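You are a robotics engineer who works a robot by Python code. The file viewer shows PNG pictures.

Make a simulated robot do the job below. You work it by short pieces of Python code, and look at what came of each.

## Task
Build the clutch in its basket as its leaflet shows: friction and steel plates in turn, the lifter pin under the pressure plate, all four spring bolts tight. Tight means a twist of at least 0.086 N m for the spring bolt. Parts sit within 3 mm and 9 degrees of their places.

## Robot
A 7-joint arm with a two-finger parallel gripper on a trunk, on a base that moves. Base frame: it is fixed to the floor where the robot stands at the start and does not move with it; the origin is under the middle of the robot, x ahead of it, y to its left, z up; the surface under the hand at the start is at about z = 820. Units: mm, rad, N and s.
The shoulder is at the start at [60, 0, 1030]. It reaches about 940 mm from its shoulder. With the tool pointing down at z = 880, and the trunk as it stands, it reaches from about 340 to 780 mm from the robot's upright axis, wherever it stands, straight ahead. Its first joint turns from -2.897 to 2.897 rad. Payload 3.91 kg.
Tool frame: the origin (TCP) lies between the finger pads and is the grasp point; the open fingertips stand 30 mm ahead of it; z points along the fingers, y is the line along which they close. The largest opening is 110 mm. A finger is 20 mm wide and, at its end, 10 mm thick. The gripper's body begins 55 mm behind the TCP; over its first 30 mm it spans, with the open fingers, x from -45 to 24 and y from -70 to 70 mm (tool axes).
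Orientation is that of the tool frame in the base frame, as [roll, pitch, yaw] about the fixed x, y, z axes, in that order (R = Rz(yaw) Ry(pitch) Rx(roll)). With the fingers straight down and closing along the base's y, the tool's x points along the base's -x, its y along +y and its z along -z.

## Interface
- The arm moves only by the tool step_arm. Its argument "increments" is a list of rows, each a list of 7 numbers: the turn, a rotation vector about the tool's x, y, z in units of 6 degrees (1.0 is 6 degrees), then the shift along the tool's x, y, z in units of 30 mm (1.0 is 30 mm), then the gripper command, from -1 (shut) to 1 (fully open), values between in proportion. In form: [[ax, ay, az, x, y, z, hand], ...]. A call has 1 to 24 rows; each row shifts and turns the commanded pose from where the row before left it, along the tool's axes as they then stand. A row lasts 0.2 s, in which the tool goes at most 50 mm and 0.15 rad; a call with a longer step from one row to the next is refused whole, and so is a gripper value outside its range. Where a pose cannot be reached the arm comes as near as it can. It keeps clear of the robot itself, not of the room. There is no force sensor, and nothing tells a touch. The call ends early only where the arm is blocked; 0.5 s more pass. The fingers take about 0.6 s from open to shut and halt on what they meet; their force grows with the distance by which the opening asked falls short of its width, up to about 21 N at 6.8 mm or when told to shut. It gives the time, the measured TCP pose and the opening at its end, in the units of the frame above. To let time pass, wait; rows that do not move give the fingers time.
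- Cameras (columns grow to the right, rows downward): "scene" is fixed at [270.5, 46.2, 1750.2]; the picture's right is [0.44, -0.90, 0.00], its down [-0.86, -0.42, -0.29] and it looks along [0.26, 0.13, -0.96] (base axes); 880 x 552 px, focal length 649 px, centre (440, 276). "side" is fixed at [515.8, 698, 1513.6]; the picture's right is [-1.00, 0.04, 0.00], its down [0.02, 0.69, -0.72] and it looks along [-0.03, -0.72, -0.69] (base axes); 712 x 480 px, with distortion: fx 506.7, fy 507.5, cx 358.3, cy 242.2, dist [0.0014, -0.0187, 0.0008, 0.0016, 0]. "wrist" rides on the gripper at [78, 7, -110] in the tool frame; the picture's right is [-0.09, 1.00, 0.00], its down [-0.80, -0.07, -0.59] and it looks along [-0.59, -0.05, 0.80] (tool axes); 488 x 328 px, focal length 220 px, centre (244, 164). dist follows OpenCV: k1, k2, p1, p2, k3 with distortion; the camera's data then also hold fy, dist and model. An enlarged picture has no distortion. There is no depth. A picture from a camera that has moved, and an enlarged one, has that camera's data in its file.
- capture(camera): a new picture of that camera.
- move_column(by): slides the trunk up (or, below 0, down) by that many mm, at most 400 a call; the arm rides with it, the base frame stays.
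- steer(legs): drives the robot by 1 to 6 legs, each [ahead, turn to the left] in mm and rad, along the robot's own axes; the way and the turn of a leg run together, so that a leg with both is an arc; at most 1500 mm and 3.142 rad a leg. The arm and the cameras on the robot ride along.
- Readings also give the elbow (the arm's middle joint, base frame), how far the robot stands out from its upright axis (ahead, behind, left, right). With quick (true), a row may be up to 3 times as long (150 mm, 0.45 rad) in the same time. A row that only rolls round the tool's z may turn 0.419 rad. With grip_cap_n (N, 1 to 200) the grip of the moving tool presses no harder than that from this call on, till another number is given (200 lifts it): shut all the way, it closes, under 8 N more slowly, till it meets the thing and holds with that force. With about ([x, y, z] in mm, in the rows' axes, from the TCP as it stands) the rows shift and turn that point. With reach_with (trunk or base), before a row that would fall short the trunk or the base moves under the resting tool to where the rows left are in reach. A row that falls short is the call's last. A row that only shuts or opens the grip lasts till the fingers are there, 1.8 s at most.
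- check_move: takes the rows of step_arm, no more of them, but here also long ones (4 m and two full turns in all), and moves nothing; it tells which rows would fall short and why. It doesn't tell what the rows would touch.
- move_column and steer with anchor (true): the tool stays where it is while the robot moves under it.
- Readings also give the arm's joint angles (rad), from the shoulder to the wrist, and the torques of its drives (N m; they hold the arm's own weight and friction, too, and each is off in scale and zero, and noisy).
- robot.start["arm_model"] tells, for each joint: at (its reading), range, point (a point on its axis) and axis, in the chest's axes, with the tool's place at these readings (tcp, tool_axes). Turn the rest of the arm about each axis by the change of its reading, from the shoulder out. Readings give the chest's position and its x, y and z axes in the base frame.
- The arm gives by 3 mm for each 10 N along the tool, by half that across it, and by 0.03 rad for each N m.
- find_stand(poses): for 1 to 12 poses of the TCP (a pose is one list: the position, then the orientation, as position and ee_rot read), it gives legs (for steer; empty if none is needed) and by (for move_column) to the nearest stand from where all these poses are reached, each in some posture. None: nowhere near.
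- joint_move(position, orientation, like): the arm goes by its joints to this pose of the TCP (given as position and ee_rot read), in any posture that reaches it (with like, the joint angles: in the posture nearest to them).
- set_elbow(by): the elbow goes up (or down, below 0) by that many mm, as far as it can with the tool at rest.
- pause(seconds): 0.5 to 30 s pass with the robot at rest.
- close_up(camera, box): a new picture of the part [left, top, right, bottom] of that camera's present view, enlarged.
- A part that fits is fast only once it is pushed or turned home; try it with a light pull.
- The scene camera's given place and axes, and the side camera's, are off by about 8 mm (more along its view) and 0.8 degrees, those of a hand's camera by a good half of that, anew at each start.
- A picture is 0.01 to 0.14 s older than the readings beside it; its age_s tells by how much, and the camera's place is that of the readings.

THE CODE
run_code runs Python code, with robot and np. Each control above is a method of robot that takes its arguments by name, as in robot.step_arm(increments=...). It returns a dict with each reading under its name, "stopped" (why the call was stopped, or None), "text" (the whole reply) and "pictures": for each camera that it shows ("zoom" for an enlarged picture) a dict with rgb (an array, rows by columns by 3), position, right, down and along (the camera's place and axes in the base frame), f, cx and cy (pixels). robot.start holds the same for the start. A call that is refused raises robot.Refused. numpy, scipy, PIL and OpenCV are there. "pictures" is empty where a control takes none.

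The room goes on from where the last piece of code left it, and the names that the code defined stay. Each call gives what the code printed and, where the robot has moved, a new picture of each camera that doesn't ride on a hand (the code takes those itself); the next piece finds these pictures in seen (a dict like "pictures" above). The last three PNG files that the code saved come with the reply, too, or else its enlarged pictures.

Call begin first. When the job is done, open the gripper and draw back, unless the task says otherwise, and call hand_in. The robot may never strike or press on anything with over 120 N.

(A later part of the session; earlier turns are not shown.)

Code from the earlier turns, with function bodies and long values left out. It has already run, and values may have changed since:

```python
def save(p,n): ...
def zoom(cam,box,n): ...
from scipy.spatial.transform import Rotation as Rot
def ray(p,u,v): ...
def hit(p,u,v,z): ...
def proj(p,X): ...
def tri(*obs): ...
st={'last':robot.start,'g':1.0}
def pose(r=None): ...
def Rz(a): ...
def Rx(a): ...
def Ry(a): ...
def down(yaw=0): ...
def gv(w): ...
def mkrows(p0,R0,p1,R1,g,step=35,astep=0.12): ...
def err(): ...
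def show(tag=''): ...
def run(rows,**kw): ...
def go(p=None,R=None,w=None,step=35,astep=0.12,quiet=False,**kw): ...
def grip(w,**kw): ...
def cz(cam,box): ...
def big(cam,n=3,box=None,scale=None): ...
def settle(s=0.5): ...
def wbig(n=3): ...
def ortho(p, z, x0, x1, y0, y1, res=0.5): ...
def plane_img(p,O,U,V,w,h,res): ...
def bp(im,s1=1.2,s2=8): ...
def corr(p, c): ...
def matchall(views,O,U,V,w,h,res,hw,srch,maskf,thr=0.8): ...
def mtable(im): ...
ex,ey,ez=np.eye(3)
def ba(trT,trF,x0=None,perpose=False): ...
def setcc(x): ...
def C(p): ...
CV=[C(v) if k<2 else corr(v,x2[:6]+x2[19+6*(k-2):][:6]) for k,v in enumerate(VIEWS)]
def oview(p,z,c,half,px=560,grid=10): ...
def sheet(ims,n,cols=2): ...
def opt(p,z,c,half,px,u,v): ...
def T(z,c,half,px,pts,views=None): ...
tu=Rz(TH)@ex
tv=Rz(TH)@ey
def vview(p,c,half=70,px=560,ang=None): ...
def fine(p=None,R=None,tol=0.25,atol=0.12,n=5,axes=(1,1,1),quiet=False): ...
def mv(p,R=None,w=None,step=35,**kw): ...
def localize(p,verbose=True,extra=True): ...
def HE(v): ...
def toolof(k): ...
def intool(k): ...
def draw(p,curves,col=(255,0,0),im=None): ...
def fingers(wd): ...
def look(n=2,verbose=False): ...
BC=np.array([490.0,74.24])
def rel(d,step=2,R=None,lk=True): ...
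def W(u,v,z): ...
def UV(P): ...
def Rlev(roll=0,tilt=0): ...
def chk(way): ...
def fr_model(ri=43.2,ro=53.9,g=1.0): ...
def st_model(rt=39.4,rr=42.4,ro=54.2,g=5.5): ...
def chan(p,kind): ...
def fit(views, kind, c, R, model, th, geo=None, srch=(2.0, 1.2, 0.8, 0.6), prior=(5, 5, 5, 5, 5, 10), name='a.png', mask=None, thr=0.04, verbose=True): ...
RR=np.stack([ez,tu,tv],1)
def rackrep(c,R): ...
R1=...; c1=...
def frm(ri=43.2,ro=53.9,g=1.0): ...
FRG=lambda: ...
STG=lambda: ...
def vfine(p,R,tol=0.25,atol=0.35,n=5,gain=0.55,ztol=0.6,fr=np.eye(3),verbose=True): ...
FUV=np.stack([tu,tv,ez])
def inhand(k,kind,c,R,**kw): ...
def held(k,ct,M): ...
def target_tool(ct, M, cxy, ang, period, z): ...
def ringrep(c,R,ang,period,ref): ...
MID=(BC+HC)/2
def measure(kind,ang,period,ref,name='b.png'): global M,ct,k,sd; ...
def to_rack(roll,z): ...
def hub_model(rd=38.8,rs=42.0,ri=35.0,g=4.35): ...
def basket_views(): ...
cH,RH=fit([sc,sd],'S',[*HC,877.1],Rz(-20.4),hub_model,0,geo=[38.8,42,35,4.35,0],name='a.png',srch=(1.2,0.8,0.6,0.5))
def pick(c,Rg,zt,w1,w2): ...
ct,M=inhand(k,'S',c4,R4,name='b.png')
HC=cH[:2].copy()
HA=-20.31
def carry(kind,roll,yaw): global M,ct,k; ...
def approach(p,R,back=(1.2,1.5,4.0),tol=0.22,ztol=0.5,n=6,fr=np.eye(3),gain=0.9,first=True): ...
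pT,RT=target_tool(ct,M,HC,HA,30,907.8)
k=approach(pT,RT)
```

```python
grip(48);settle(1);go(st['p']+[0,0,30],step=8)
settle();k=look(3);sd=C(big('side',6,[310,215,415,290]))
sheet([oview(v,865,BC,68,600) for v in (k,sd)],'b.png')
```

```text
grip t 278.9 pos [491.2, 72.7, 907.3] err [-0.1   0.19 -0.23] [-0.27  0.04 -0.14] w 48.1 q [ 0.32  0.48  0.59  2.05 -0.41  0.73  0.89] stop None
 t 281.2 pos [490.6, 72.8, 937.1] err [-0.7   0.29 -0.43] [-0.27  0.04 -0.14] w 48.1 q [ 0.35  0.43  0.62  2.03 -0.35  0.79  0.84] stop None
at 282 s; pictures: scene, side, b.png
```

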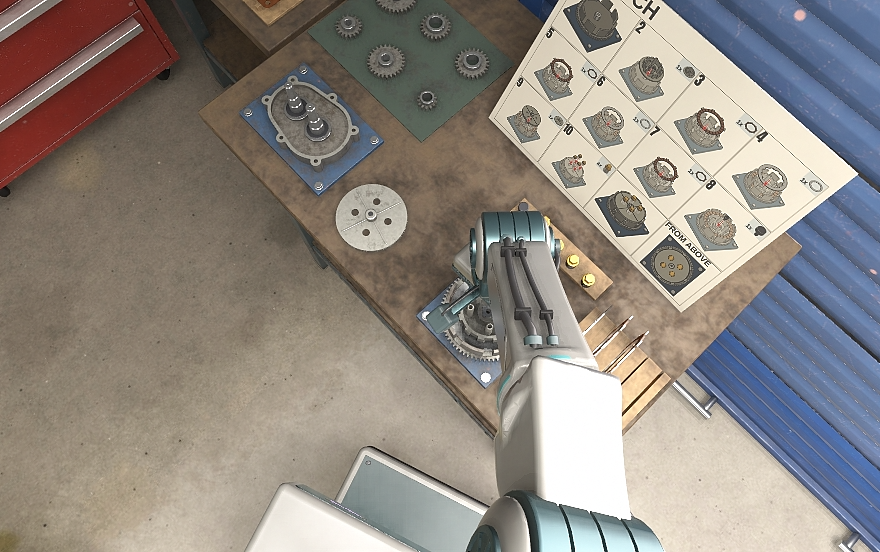

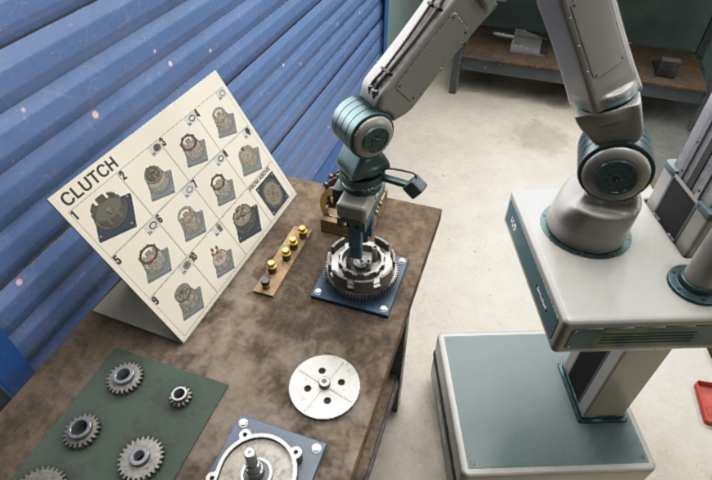

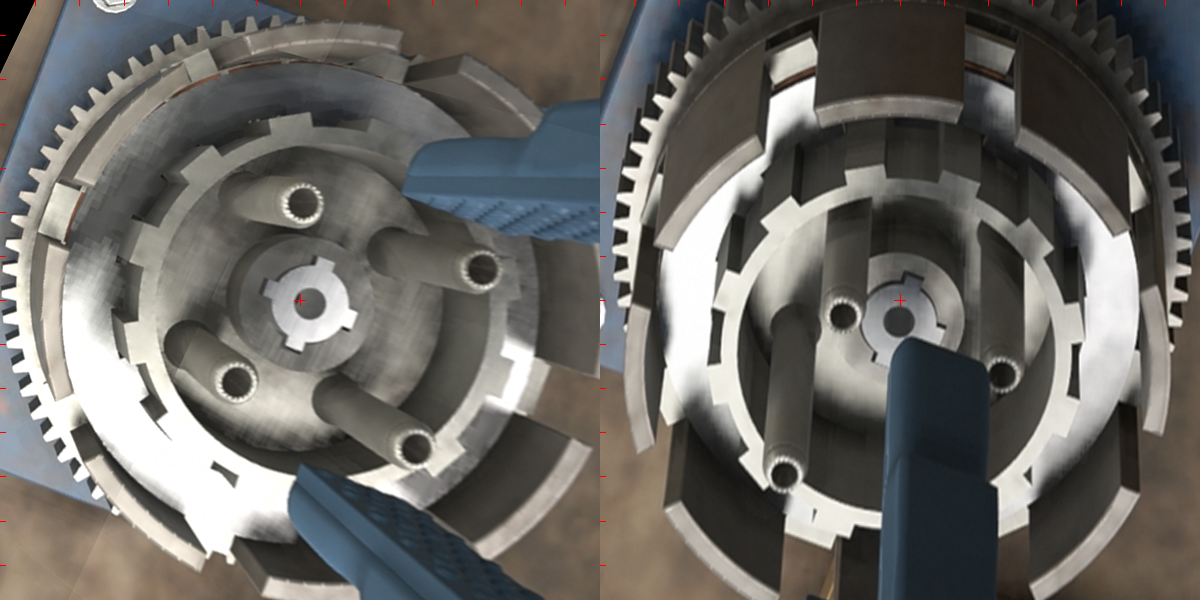

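```python
to_rack(11,886.7)
go(W(69.7,-230,886.7),step=12)
settle();k=look(3,True);SDr=C(big('side',6,[310,140,410,240]))
c3,R3=fit([k,SDr],'F',W(69.8,-168.2,886.6),RR@Rz(22.5),FRG,3.0,name=None,mask=lambda v,P:P[:,2]>858);rackrep(c3,R3)
sc,sd=basket_views()
cS,RS=fit([sc,sd],'S',[*HC,864],Rz(HA),STG,2.0,name='a.png',srch=(1.2,0.8,0.6));ringrep(cS,RS,HA,30,HC)
def pick(c,Rg,zt,w1,w2):
    u=UV(c);pT=W(u[0],u[1]-zt,u[2])
    go(pT-10*tv,Rg,step=10,quiet=True)
    go(pT+[1,0,0],Rg,step=3,quiet=True)
    k=approach(pT,Rg,back=-4*tv+1.2*tu+1.2*ez,tol=np.array([0.5,0.3]),ztol=0.3,fr=FUV)
    if not k['ok']: raise RuntimeError('not aligned')
    grip(w1);grip(w2);settle()
pick(c3,Rlev(11),26.3,59,72)
k=look(3);ct,M=inhand(k,'F',c3,R3,name='b.png')
```

```text
t 291.4 pos [455.5, -210.2, 888.1] err [-1.73  2.24  1.4 ] [ 0.06  0.21 -0.19] w 46.2 q [1.22 1.09 0.44 1.71 0.83 1.51 0.73] stop None
 t 292.8 pos [472.8, -163.8, 887.4] err [-1.94  1.8   0.7 ] [ 0.01  0.23 -0.07] w 46.2 q [1.19 1.08 0.49 1.8  0.88 1.41 0.7 ] stop None
localize n 61 rms 0.101 shift [ 0.93 -1.41 -0.03] rot [-0.01  0.11 -0.05]
fit n [172, 133] inl 265 med 0.08 d [ 0.18 -0.26  0.03  0.07  0.01  0.1 ]
centre uvz [  69.63 -168.17  886.86] normal [ 0. -0.  1.] spin 22.599325972789465
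fit n [111, 85] inl 168 med 0.119 d [ 0.29 -0.18  0.07 -0.04 -0.08 -0.06]
ring centre [489.83  73.51 864.07] off [ 0.21 -0.27] turn off -0.06 tilt [-0.07  0.06]
 a 0 res [-0.96  1.22  0.35] [-0.05  0.16 -0.09] cmd-true [ 1.9  -0.87 -0.35]
 a 1 res [0.05 0.11 0.27] [ 0.    0.26 -0.03] cmd-true [ 1.75 -0.86 -0.58]
grip t 300.8 pos [486.4, -133.0, 887.1] err [-2.14  0.63  0.55] [ 0.    0.23 -0.13] w 58.9 q [1.15 1.08 0.52 1.84 0.93 1.34 0.67] stop None
grip t 306.0 pos [486.5, -133.0, 887.0] err [-2.04  0.63  0.45] [ 0.    0.17 -0.13] w 66.1 q [1.15 1.08 0.52 1.84 0.93 1.34 0.67] stop None
fit n [158] inl 154 med 0.034 d [ 0.28 -0.02 -0.61 -0.09  0.21  0.11]
in tool: centre [ 0.27 -0.11 25.73] normal(deg) [ 0.27 -0.  ] spin 11.521057425819546
at 307 s; pictures: scene, side, a.png, b.png
```

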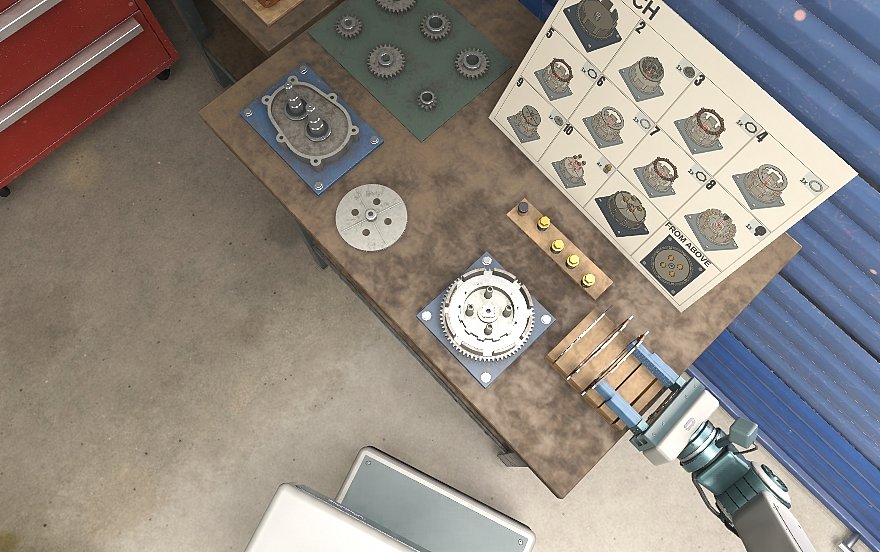

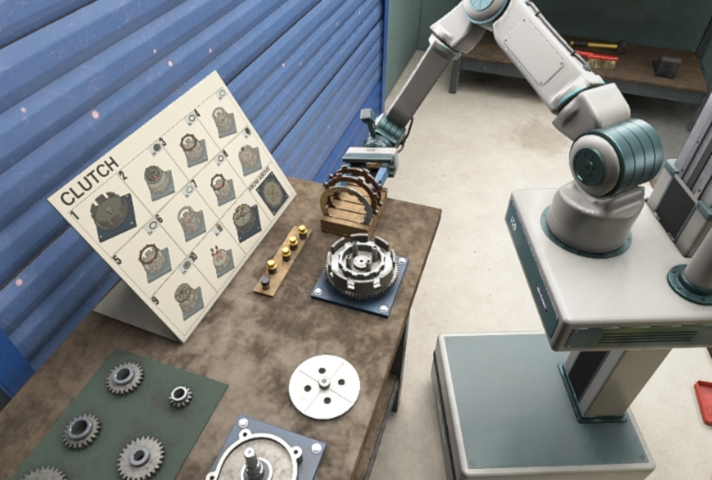

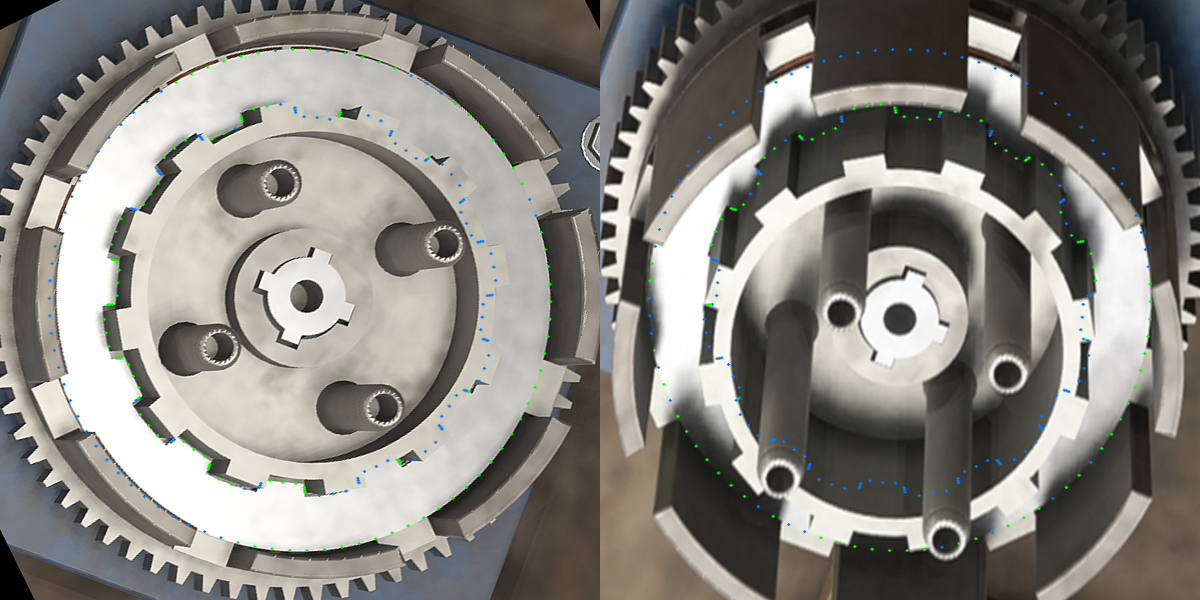

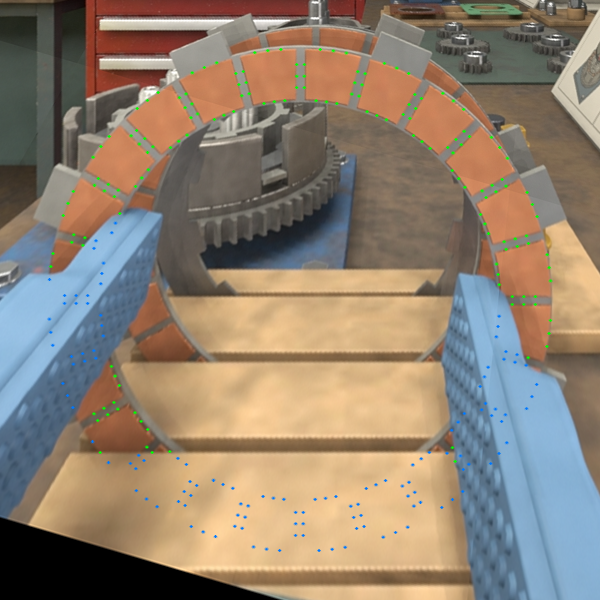

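```python
carry('F',11,-9.2)
measure('F',-20.55,45,MID,name=None)
def lower(kind,ang,period,ref):
    global k
    pT,RT=target_tool(ct,M,ref,ang,period,913)
    go(pT+[1.0,-1.2,0],RT,step=8,quiet=True)
    k=vfine(pT,RT,tol=0.5,atol=0.3,ztol=1.0)
    pT[2]=907.9
    st_cmd=st['p']+(pT-k['T'][0])*[0,0,1]
    go(st_cmd+[0,0,0.4],step=1.5,quiet=True)
    k=approach(pT,RT)
    measure(kind,ang,period,ref)
MID=(BC+HC)/2
lower('F',-20.55,45,MID)
```

```text
fit n [189] inl 185 med 0.053 d [ 0.04 -0.    0.06  0.15  0.21  0.01]
in tool: centre [ 0.31 -0.11 25.79] normal(deg) [ 0.51 -0.11] spin 11.535603372055869
fit n [228] inl 226 med 0.087 d [-0.19  0.03  0.01 -0.03 -0.46  0.06]
in tool: centre [ 0.12 -0.12 25.8 ] normal(deg) [ 0.05 -0.17] spin 11.59187914286595
 t 320.9 pos [488.1, 75.5, 940.0] err [-1.9   1.26  0.  ] [-0.31  0.11 -0.  ] w 66.1 q [ 0.51  0.49  0.84  2.03 -0.49  0.84  0.78] stop None
fit n [225, 209] inl 363 med 0.106 d [-0.22  0.1   0.31  0.28 -0.01  0.04]
in tool: centre [-0.11 -0.06 26.12] normal(deg) [ 0.1  -0.44] spin 11.627418259507927
ring centre [488.18  74.79 913.9 ] off [-1.57  0.82] turn off -0.42 tilt [0.28 0.83]
tool [488.13  75.05 940.01]
 v 0 res [-0.41 -0.3  -0.34] [-0.36  0.08  0.03] cmd-true [ 1.41 -0.9   0.34]
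 v 1 res [-0.38 -0.34  0.33] [ 0.27 -0.15  0.01] cmd-true [ 1.6  -0.69 -0.14]
 a 0 res [-0.87  0.74  0.15] [ 0.31 -0.13  0.03] cmd-true [ 2.1  -1.78  0.11]
 a 1 res [-0.14 -0.52  0.09] [ 0.29 -0.17  0.03] cmd-true [ 2.15 -1.18  0.04]
 a 2 res [-0.55 -0.43 -0.1 ] [ 0.28 -0.16  0.03] cmd-true [ 2.68 -0.8   0.15]
 a 3 res [ 1.31 -0.24  0.47] [ 0.32 -0.12  0.03] cmd-true [ 1.32 -0.61 -0.33]
 a 4 res [-0.75  0.36  0.01] [ 0.31 -0.16  0.03] cmd-true [ 2.19 -1.   -0.3 ]
 a 5 res [ 0.08 -0.22 -0.02] [ 0.3  -0.13  0.02] cmd-true [ 2.04 -0.74 -0.28]
fit n [224, 211] inl 364 med 0.105 d [-0.04  0.02  0.03  0.02 -0.03 -0.01]
in tool: centre [-0.15 -0.04 26.15] normal(deg) [ 0.07 -0.47] spin 11.614649665163425
ring centre [489.97  73.92 881.73] off [ 0.16 -0.09] turn off 0.02 tilt [0.05 0.15]
tool [489.78  73.85 907.88]
at 339 s; pictures: scene, side, b.png
```

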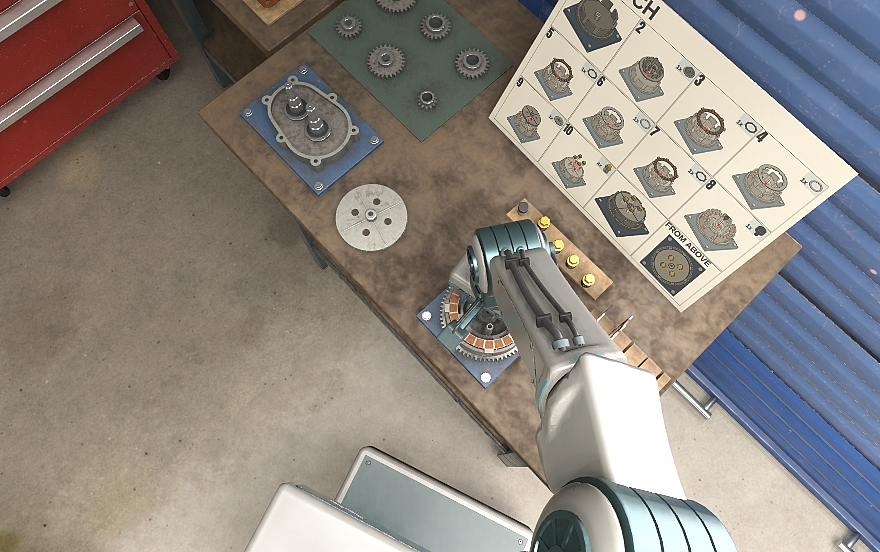

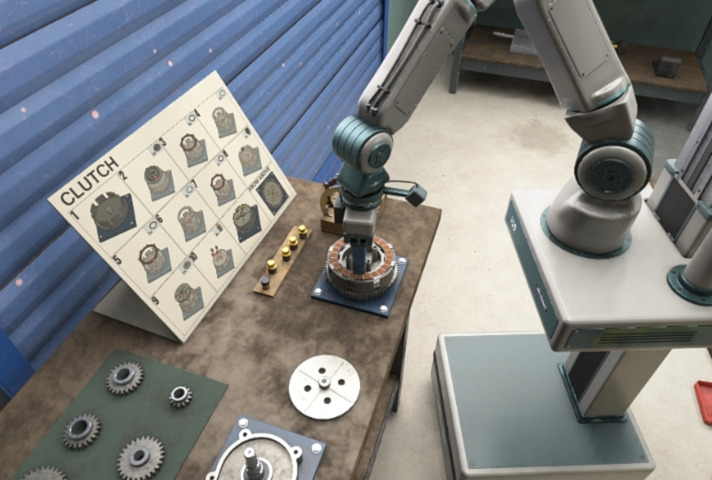

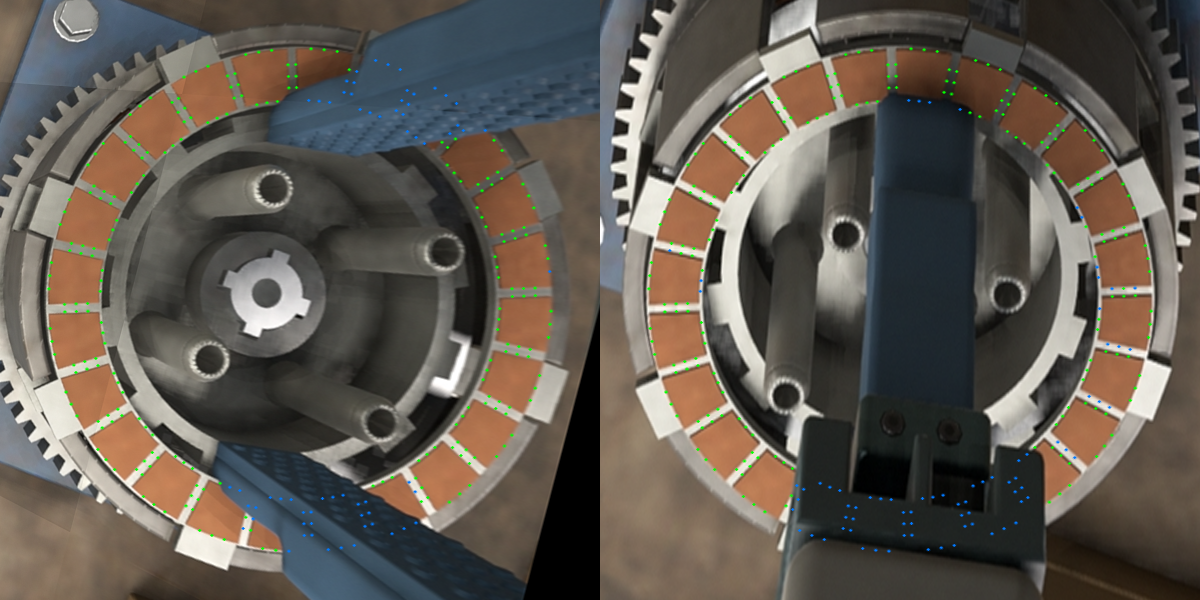

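```python
grip(56);settle(1);go(st['p']+[0,0,30],step=8)
settle();k=look(3);sd=C(big('side',6,[310,215,415,290]))
cF,RF=fit([k,sd],'F',[*MID,866.5],Rz(-20.55),FRG,3.0,name='a.png',srch=(3,2,1.2,0.8,0.6));ringrep(cF,RF,-20.55,45,MID)
go([*BC,1020],step=30,w=18,quiet=True)
print(robot.set_elbow(by=60)['text']);settle()
go(W(69.8,-196,1010),down(-20.5))
settle();k=look(3,True)
def uvview(p,z,u,v,hu,hv,res=0.15):
    im=plane_img(p,W(u-hu,v+hv,z),tu,-tv,int(2*hu/res),int(2*hv/res),res).copy()
    for g in np.arange(-(hv//5)*5,hv,5):
        j=int(round((hv-g)/res))
        if 0<=j<im.shape[0]: im[j,:(12 if g else 30)]=(255,0,0)
    return im
sheet([uvview(k,853.6,70,-196,60,50,0.125)],'b.png',1)
```

```text
grip t 339.5 pos [491.3, 73.9, 908.7] err [-0.52  0.77  1.1 ] [ 0.15 -0.12  0.01] w 56.4 q [ 0.48  0.55  0.81  2.05 -0.56  0.77  0.82] stop None
 t 341.7 pos [489.9, 73.7, 938.5] err [-1.92  0.57  0.9 ] [ 0.15 -0.12  0.01] w 56.4 q [ 0.52  0.49  0.85  2.03 -0.49  0.83  0.77] stop None
fit n [187, 156] inl 254 med 0.137 d [ 0.21  0.06 -0.35  0.02 -0.09  0.36]
ring centre [490.03  73.99 866.15] off [ 0.22 -0.02] turn off 0.36 tilt [-0.09  0.01]
time_s: 344.1
position: [487.8, 73.8, 1018.7]
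ee_rot: [3.135, -0.001, 2.986]
grip_width: 18.2
joint angles: [0.517, 0.314, 0.817, 1.937, -0.265, 1.0, 0.574]
joint torques: [-0.19, -12.36, 3.47, -7.43, -0.01, 0.09, -0.07]
elbow: [200.3, -45.2, 1380.7]
out of reach, approached as far as the arm can: row 1
trunk travel left (down, up): [-475.0, 135.0]
robot x, y, heading: [1.9, 3.1, 0.003]
stands out: [544.0, 250.0, 258.0, 258.0]
chest position: [-0.2, -0.2, 1030.4]
chest axes: [[1.0, 0.0, -0.0001], [0.0, 1.0, 0.0001], [0.0001, -0.0001, 1.0]]
 t 346.2 pos [484.4, -132.4, 1013.1] err [-2.34  1.39  3.1 ] [ 0.16  0.   -0.16] w 18.2 q [ 0.83  0.32  0.62  1.91 -0.22  0.98  0.26] stop None
localize n 60 rms 0.116 shift [0.41 1.35 0.08] rot [ 0.01 -0.01  0.06]
at 347 s; pictures: scene, side, a.png, b.png
```

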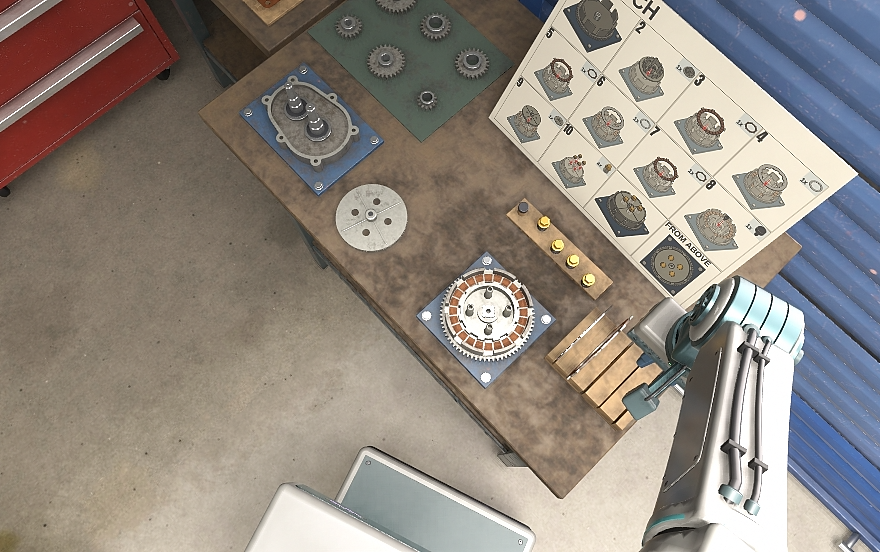

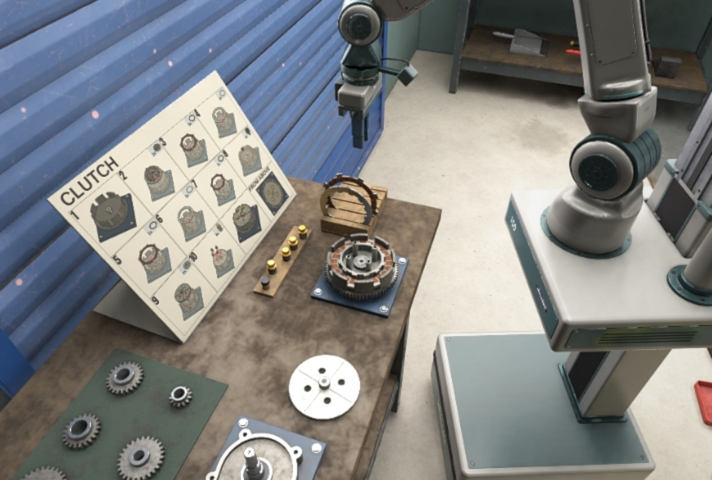

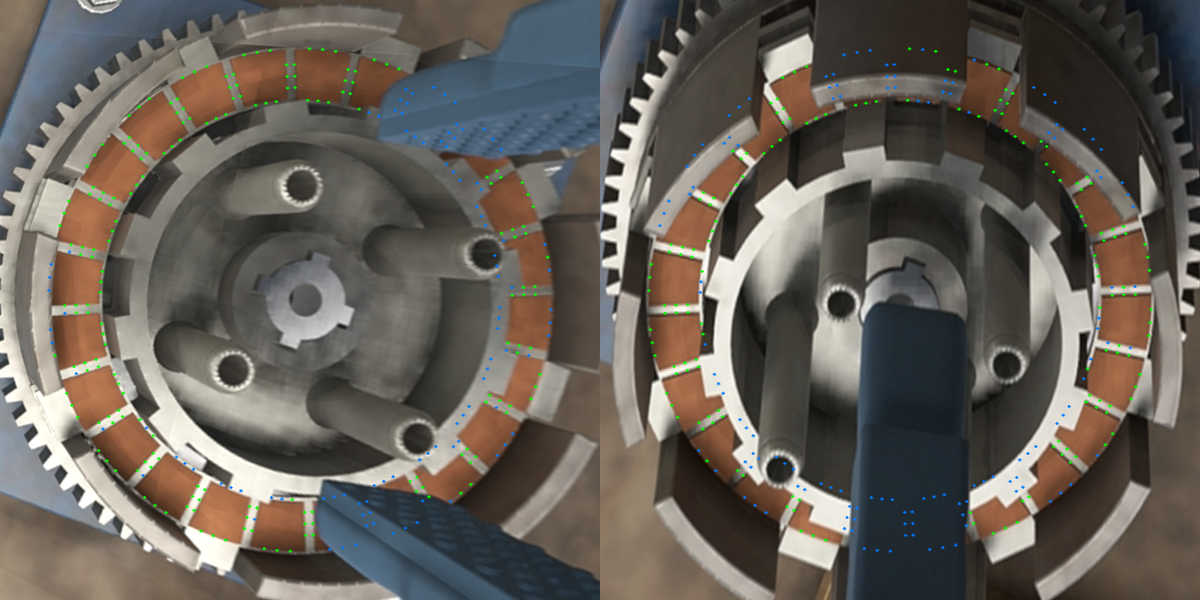

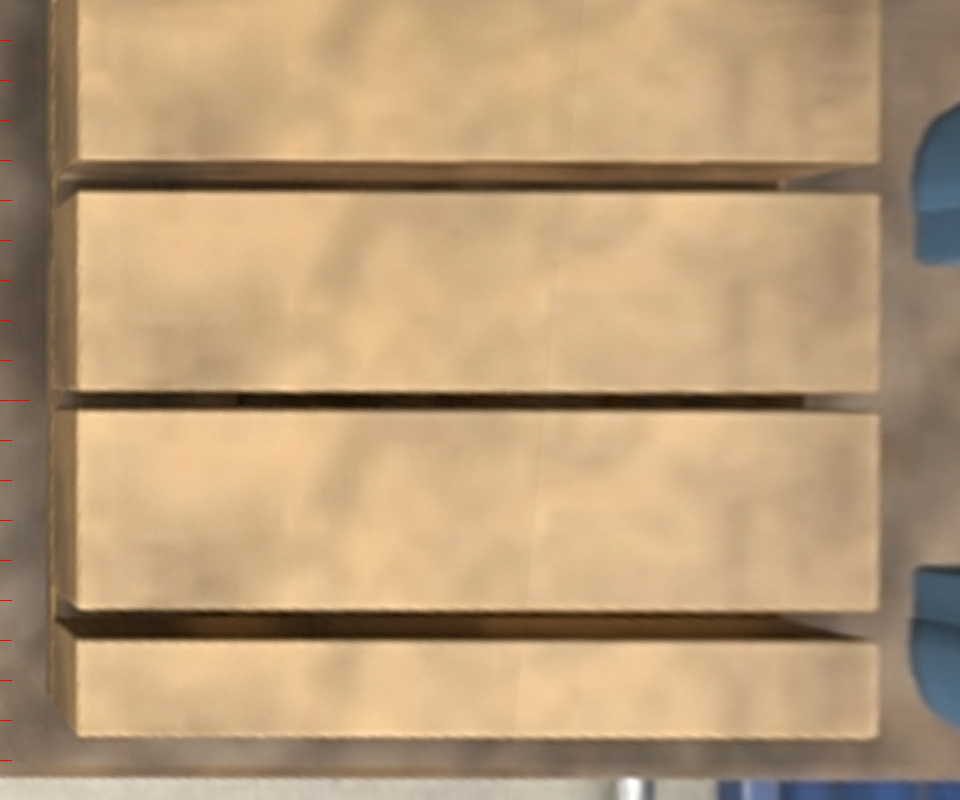

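```python
Rp=down(-20.5)
SDr=C(big('side',6,[310,140,410,240]))
c1,R1=fit([SDr,CV[8]],'S',c1,R1,STG,2.0,name=None,mask=lambda v,P:P[:,2]>858);rackrep(c1,R1)
go(W(69.8,-112.3,990),Rp,w=18)
k=vfine(W(69.8,-112.3,985),Rp,tol=0.6,atol=0.25,ztol=6,fr=FUV)
go(st['p']+[0,0,951.5-k['T'][0][2]],step=6)
k=approach(W(69.8,-112.3,951),Rp,tol=np.array([0.6,0.25]),ztol=0.8,fr=FUV)
k=look(3);save(k,'a.png')
```

```text
fit n [78, 55] inl 129 med 0.059 d [ 0.12 -0.01  0.05  0.01  0.05 -0.01]
centre uvz [  69.78 -112.29  882.69] normal [0. 0. 1.] spin 0.03983663463998451
 t 347.8 pos [513.0, -55.5, 990.8] err [-3.05 -0.11  0.8 ] [ 0.05  0.04 -0.16] w 18.2 q [ 0.66  0.39  0.66  1.9  -0.29  0.95  0.5 ] stop None
 v 0 res [-2.75 -0.98  5.82] [ 0.07  0.01 -0.21] cmd-true [ 2.75  0.98 -0.82]
 t 350.1 pos [514.7, -54.6, 951.8] err [-1.35  0.79  1.12] [ 0.05  0.04 -0.16] w 18.2 q [ 0.62  0.45  0.62  1.94 -0.34  0.86  0.54] stop None
 a 0 res [-2.12 -0.7   0.23] [ 0.09  0.09 -0.22] cmd-true [ 2.12  0.7  -0.56]
 a 1 res [-0.54  1.06  0.96] [ 0.11  0.07 -0.19] cmd-true [ 2.45 -0.43 -1.5 ]
 a 2 res [ 0.27 -0.9  -0.56] [ 0.06 -0.02 -0.2 ] cmd-true [ 2.12  0.57 -0.84]
 a 3 res [-0.37  0.28 -0.07] [ 0.08  0.07 -0.2 ] cmd-true [ 2.51  0.2  -0.82]
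 a 4 res [ 0.68 -0.03  0.47] [ 0.08  0.01 -0.2 ] cmd-true [ 1.8   0.25 -1.3 ]
 a 5 res [-0.47 -0.14 -0.15] [ 0.06 -0.02 -0.19] cmd-true [ 2.34  0.39 -1.11]
at 364 s; pictures: scene, side, a.png
```

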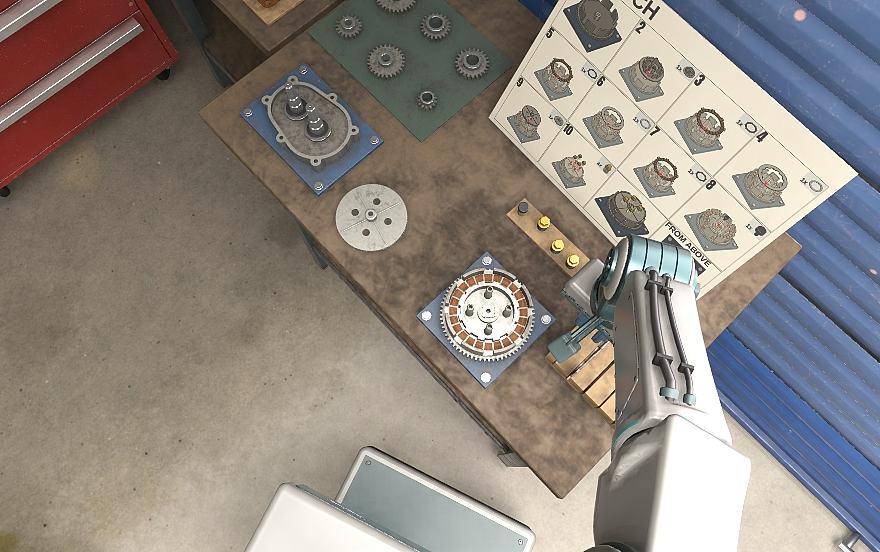

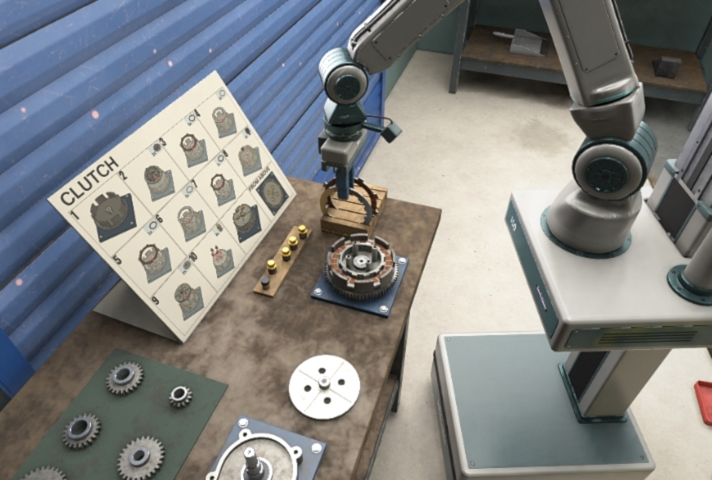

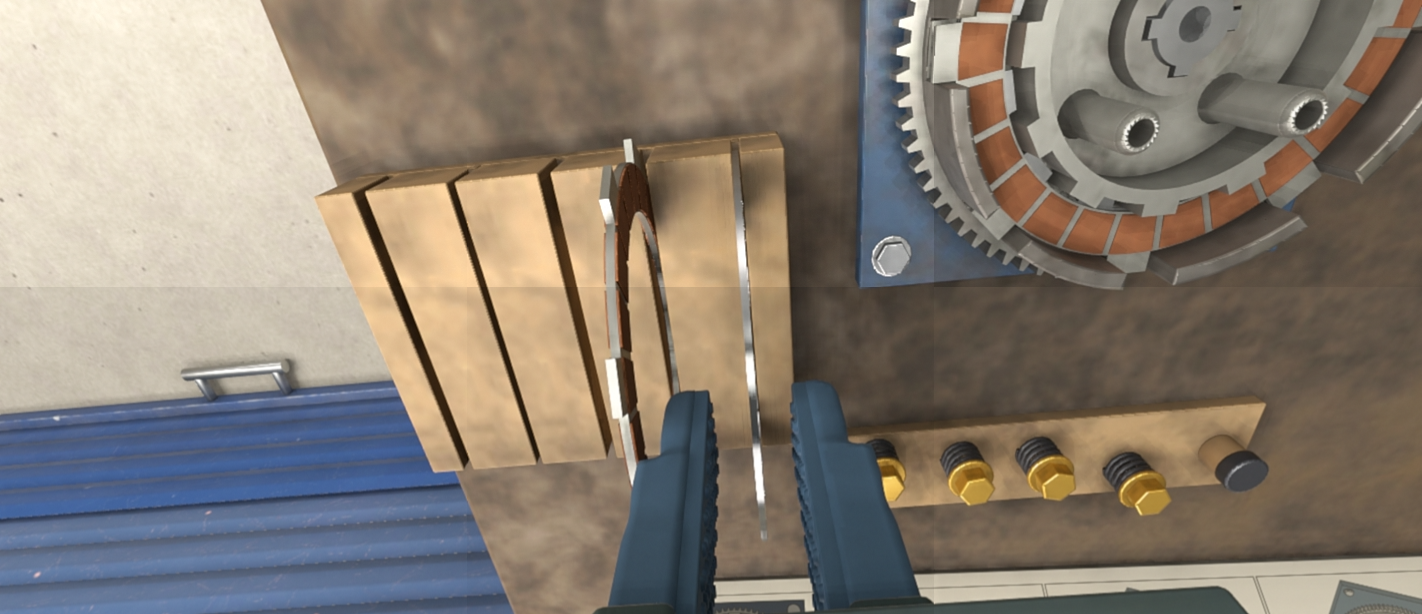

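```python
grip(0);settle();k=look();print(UV(k['T'][0]));P0,Rt0=k['T']
ctp=Rt0.T@(c1-P0);Mp=Rt0.T@R1
go(st['p']+[0,0,32],step=5,quiet=True)
go(st['p']+[0,0,100],step=20,quiet=True)
go(st['p']-83.9*tv,step=20,quiet=True)
go(st['p']+[0,0,-98],step=20)
settle();k=look(3);SDr=C(big('side',6,[310,120,410,235]))
c_,R_=fit([SDr],'S',*held(k,ctp,Mp),STG,2.0,name='b.png',prior=(2,2,0.3,1,1,3));rackrep(c_,R_);print(UV(k['T'][0]),'pred',UV(held(k,ctp,Mp)[0]))
save(C(dict(cz('wrist',[205,35,287,140]),cam='wrist')),'a.png')
```

```text
grip t 364.4 pos [516.1, -55.5, 950.9] err [-1.78  0.31  1.15] [ 0.16  0.   -0.16] w 1.0 q [ 0.61  0.45  0.61  1.94 -0.33  0.85  0.53] stop None
[  69.41 -112.36  950.84]
 t 371.0 pos [486.4, -135.0, 986.9] err [-2.1  -0.6   3.15] [ 0.05  0.04 -0.16] w 1.0 q [ 0.8   0.36  0.6   1.94 -0.25  0.92  0.28] stop None
fit n [100] inl 96 med 0.046 d [ 0.38 -0.05  0.   -0.11 -0.05 -0.03]
centre uvz [  69.53 -196.09  918.79] normal [0. 0. 1.] spin 0.018848200079027537
[  69.23 -196.15  986.56] pred [  69.59 -196.09  918.41]
at 372 s; pictures: scene, side, b.png, a.png
```

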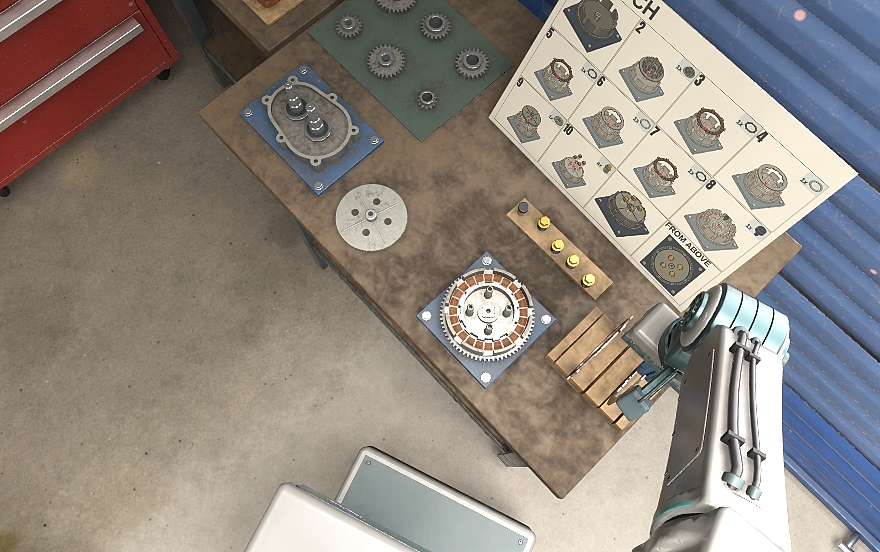

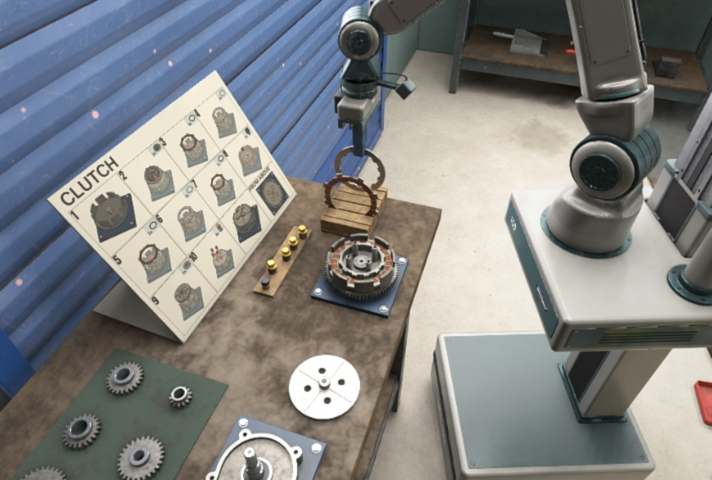

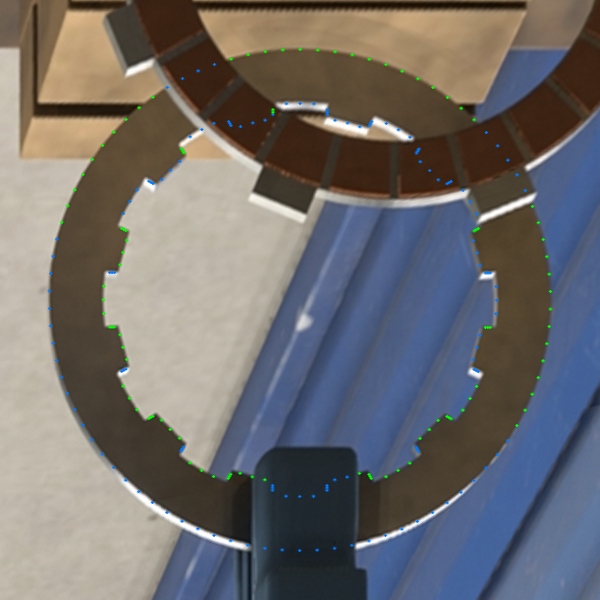

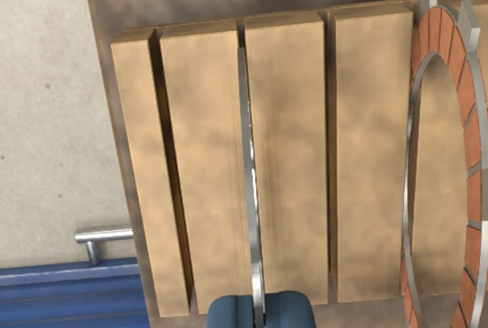

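```python
def into_slot(vs,z_enter,z_end,tolv=0.2):
    # z_enter: tool height at which the plate's foot is level with the rack top
    P=look()['T'][0]
    go(st['p']+[0,0,z_enter+2.0-P[2]],step=3,quiet=True)
    k=approach(W(69.4,vs,z_enter+1.6),Rp,back=(0,0,4),tol=np.array([0.9,tolv]),ztol=1.0,fr=FUV,gain=0.6,n=8)
    if not k['ok']: return False
    e0=(st['p']-k['T'][0])[2]
    while True:
        z=k['T'][0][2]
        if z<z_end+0.5: return True
        d=min(3 if z>z_enter-5 else 6,z-z_end-0.1)
        go(st['p']+[0,0,-d],step=1.5,quiet=True);settle();k=look();e=(st['p']-k['T'][0])[2]
        print(UV(k['T'][0]),'z lag',round(e-e0,2),st['last']['joint torques'])
        if e-e0<-1.8: return k['T'][0][2]<z_end+1.2
ok=into_slot(-196.3,950.84+25.3,950.9);print(ok)
save(C(dict(cz('wrist',[205,35,287,140]),cam='wrist')),'a.png')
```

```text
a 0 res [-1.14  0.68 -0.06] [-0.01  0.07 -0.26] cmd-true [ 3.4  -0.34 -2.65]
 a 1 res [0.61 0.58 0.08] [ 0.06  0.07 -0.27] cmd-true [ 2.34 -0.64 -2.75]
 a 2 res [ 0.04 -0.02 -0.17] [ 0.03  0.03 -0.28] cmd-true [ 2.55 -0.39 -2.55]
[  69.42 -196.16  977.18] z lag -2.61 [-0.15, -12.82, 2.3, -5.66, 0.06, 0.0, -0.05]
False
at 380 s; pictures: scene, side, a.png
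```

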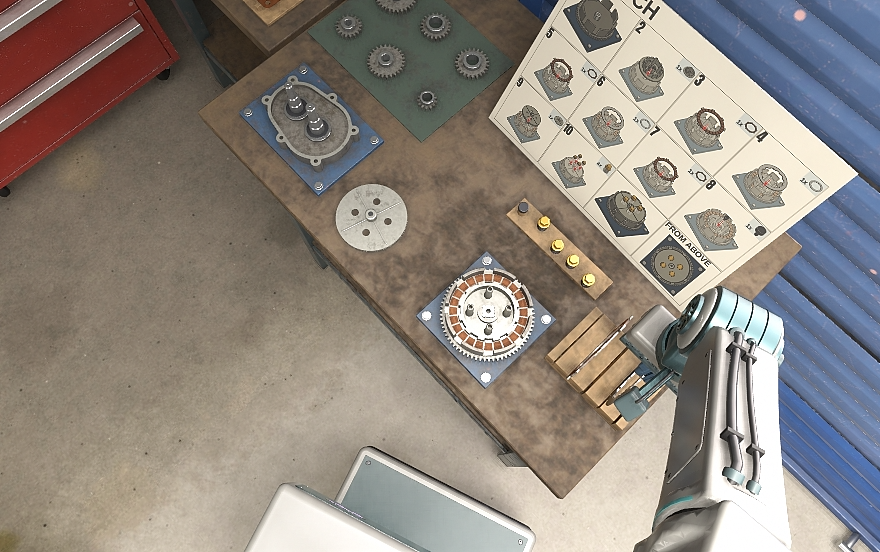

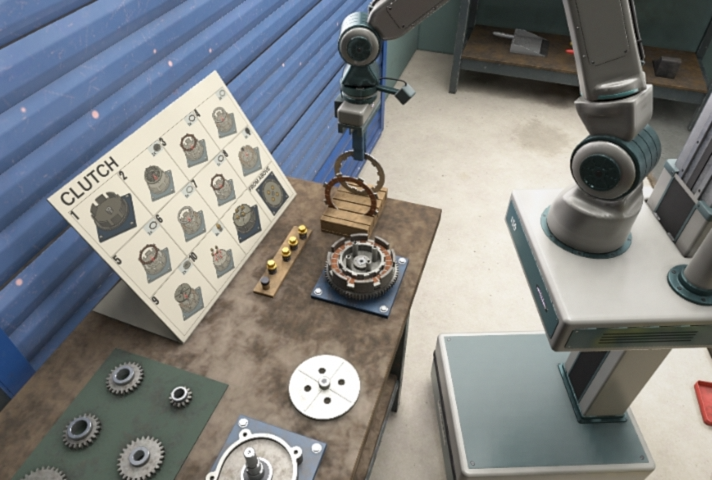

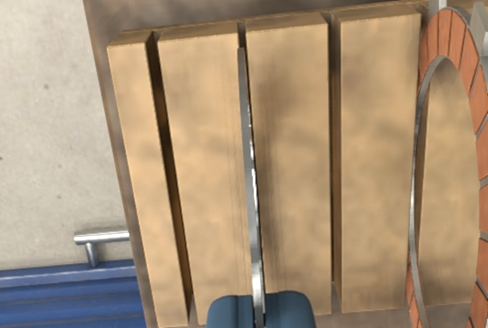

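```python
SDa=C(dict(cz('side',[300,165,419,245]),cam='side'))
rel([0,0,3.2],1.5,lk=False);settle();k=look(3);print(UV(k['T'][0]))
SCa=C(dict(cz('scene',[560,345,707,437]),cam='scene'))
save(SDa,'a.png');save(SCa,'b.png')
z=corr(C(dict(cz('wrist',[205,35,287,90]),cam='wrist')),np.zeros(6));
for kk in('position','right','down','along'): z[kk]=k[kk]
z2=dict(z);z2['rgb']=draw(z,[[W(20,v,854.2),W(120,v,854.2)] for v in(-196.3-1.3,-196.3+1.3)])
sheet([z['rgb'],z2['rgb']],'c.png')
```

```text
[  69.17 -196.9   977.8 ]
at 381 s; pictures: scene, side, a.png, b.png, c.png
```

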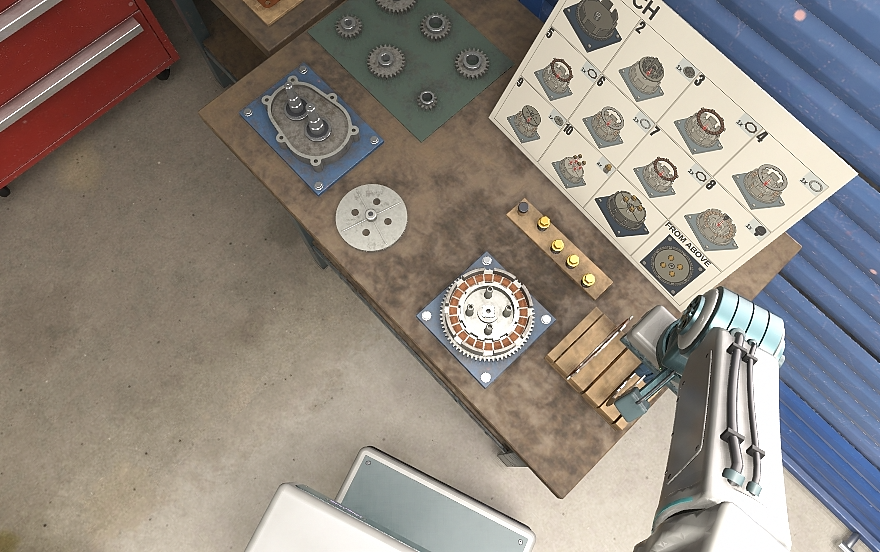

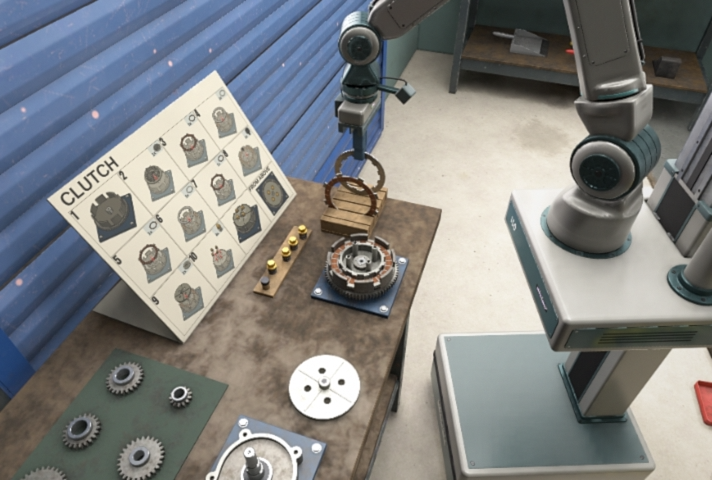

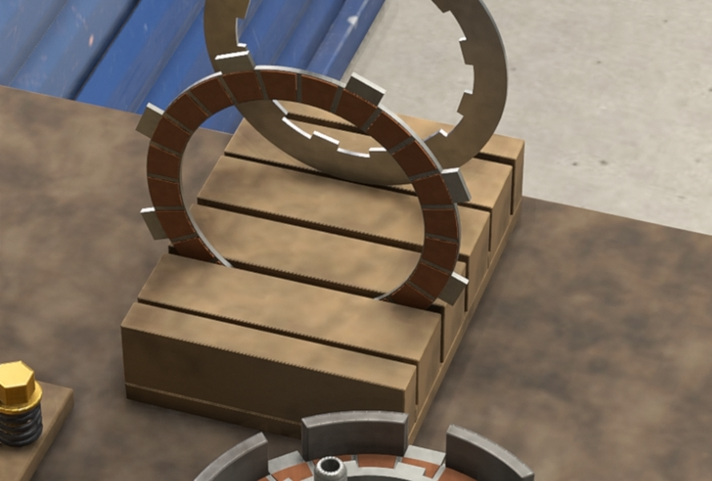

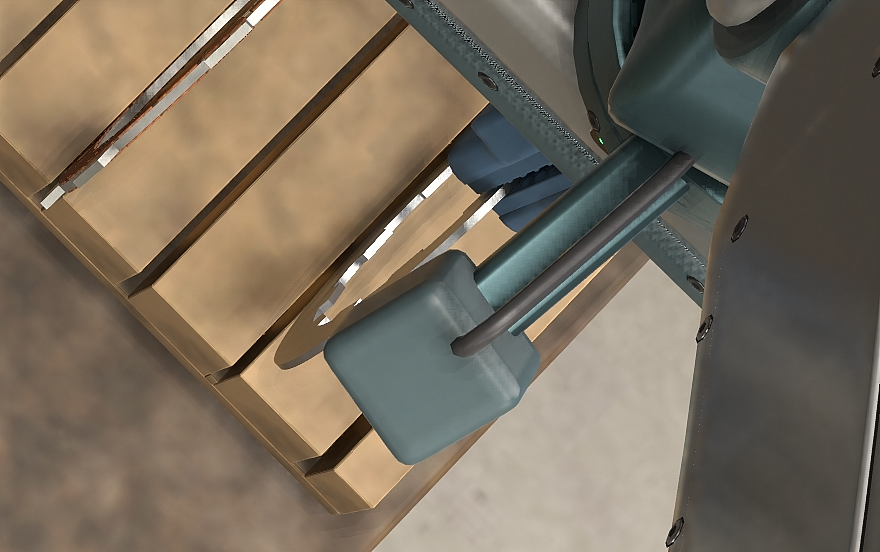

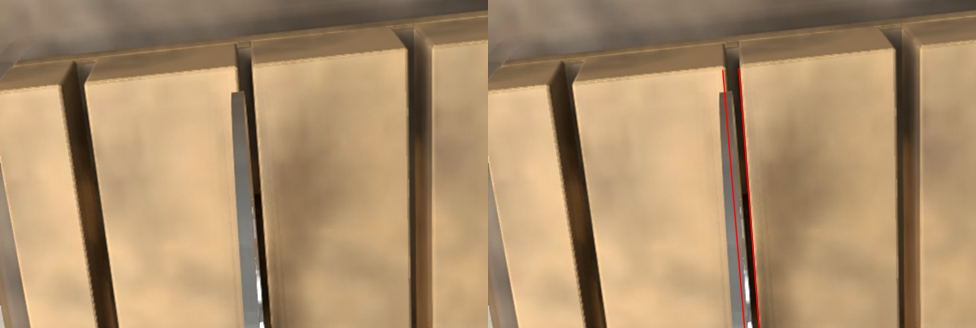

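```python
rel([0,0,2]+0.5*tv,1.5,lk=False)
ok=into_slot(-195.95,977.0,950.9,tolv=0.15);print(ok)
save(C(dict(cz('side',[300,165,419,245]),cam='side')),'a.png')
```

```text
a 0 res [-0.73 -0.1   0.65] [ 0.01 -0.03 -0.28] cmd-true [ 3.31 -0.16 -3.26]
[  68.43 -196.79  974.93] z lag 1.31 [-0.25, -14.68, 2.62, -7.24, -0.02, 0.07, -0.1]
[  69.19 -195.75  972.79] z lag 0.45 [0.15, -15.17, 2.85, -6.85, 0.05, 0.02, -0.1]
[  69.45 -195.79  969.92] z lag 0.33 [-0.15, -15.17, 3.03, -6.96, 0.08, 0.05, -0.09]
[  68.87 -196.48  963.93] z lag 0.32 [-0.04, -15.09, 3.01, -6.86, 0.07, 0.03, -0.1]
[  69.04 -196.33  957.9 ] z lag 0.35 [-0.05, -15.57, 3.23, -7.02, 0.03, 0.02, -0.07]
[  68.99 -196.76  952.37] z lag -0.13 [0.04, -15.44, 2.86, -6.59, -0.03, 0.12, -0.04]
[  68.83 -196.56  951.13] z lag -0.25 [0.05, -14.42, 2.61, -5.86, 0.01, 0.07, -0.07]
True
at 394 s; pictures: scene, side, a.png
```

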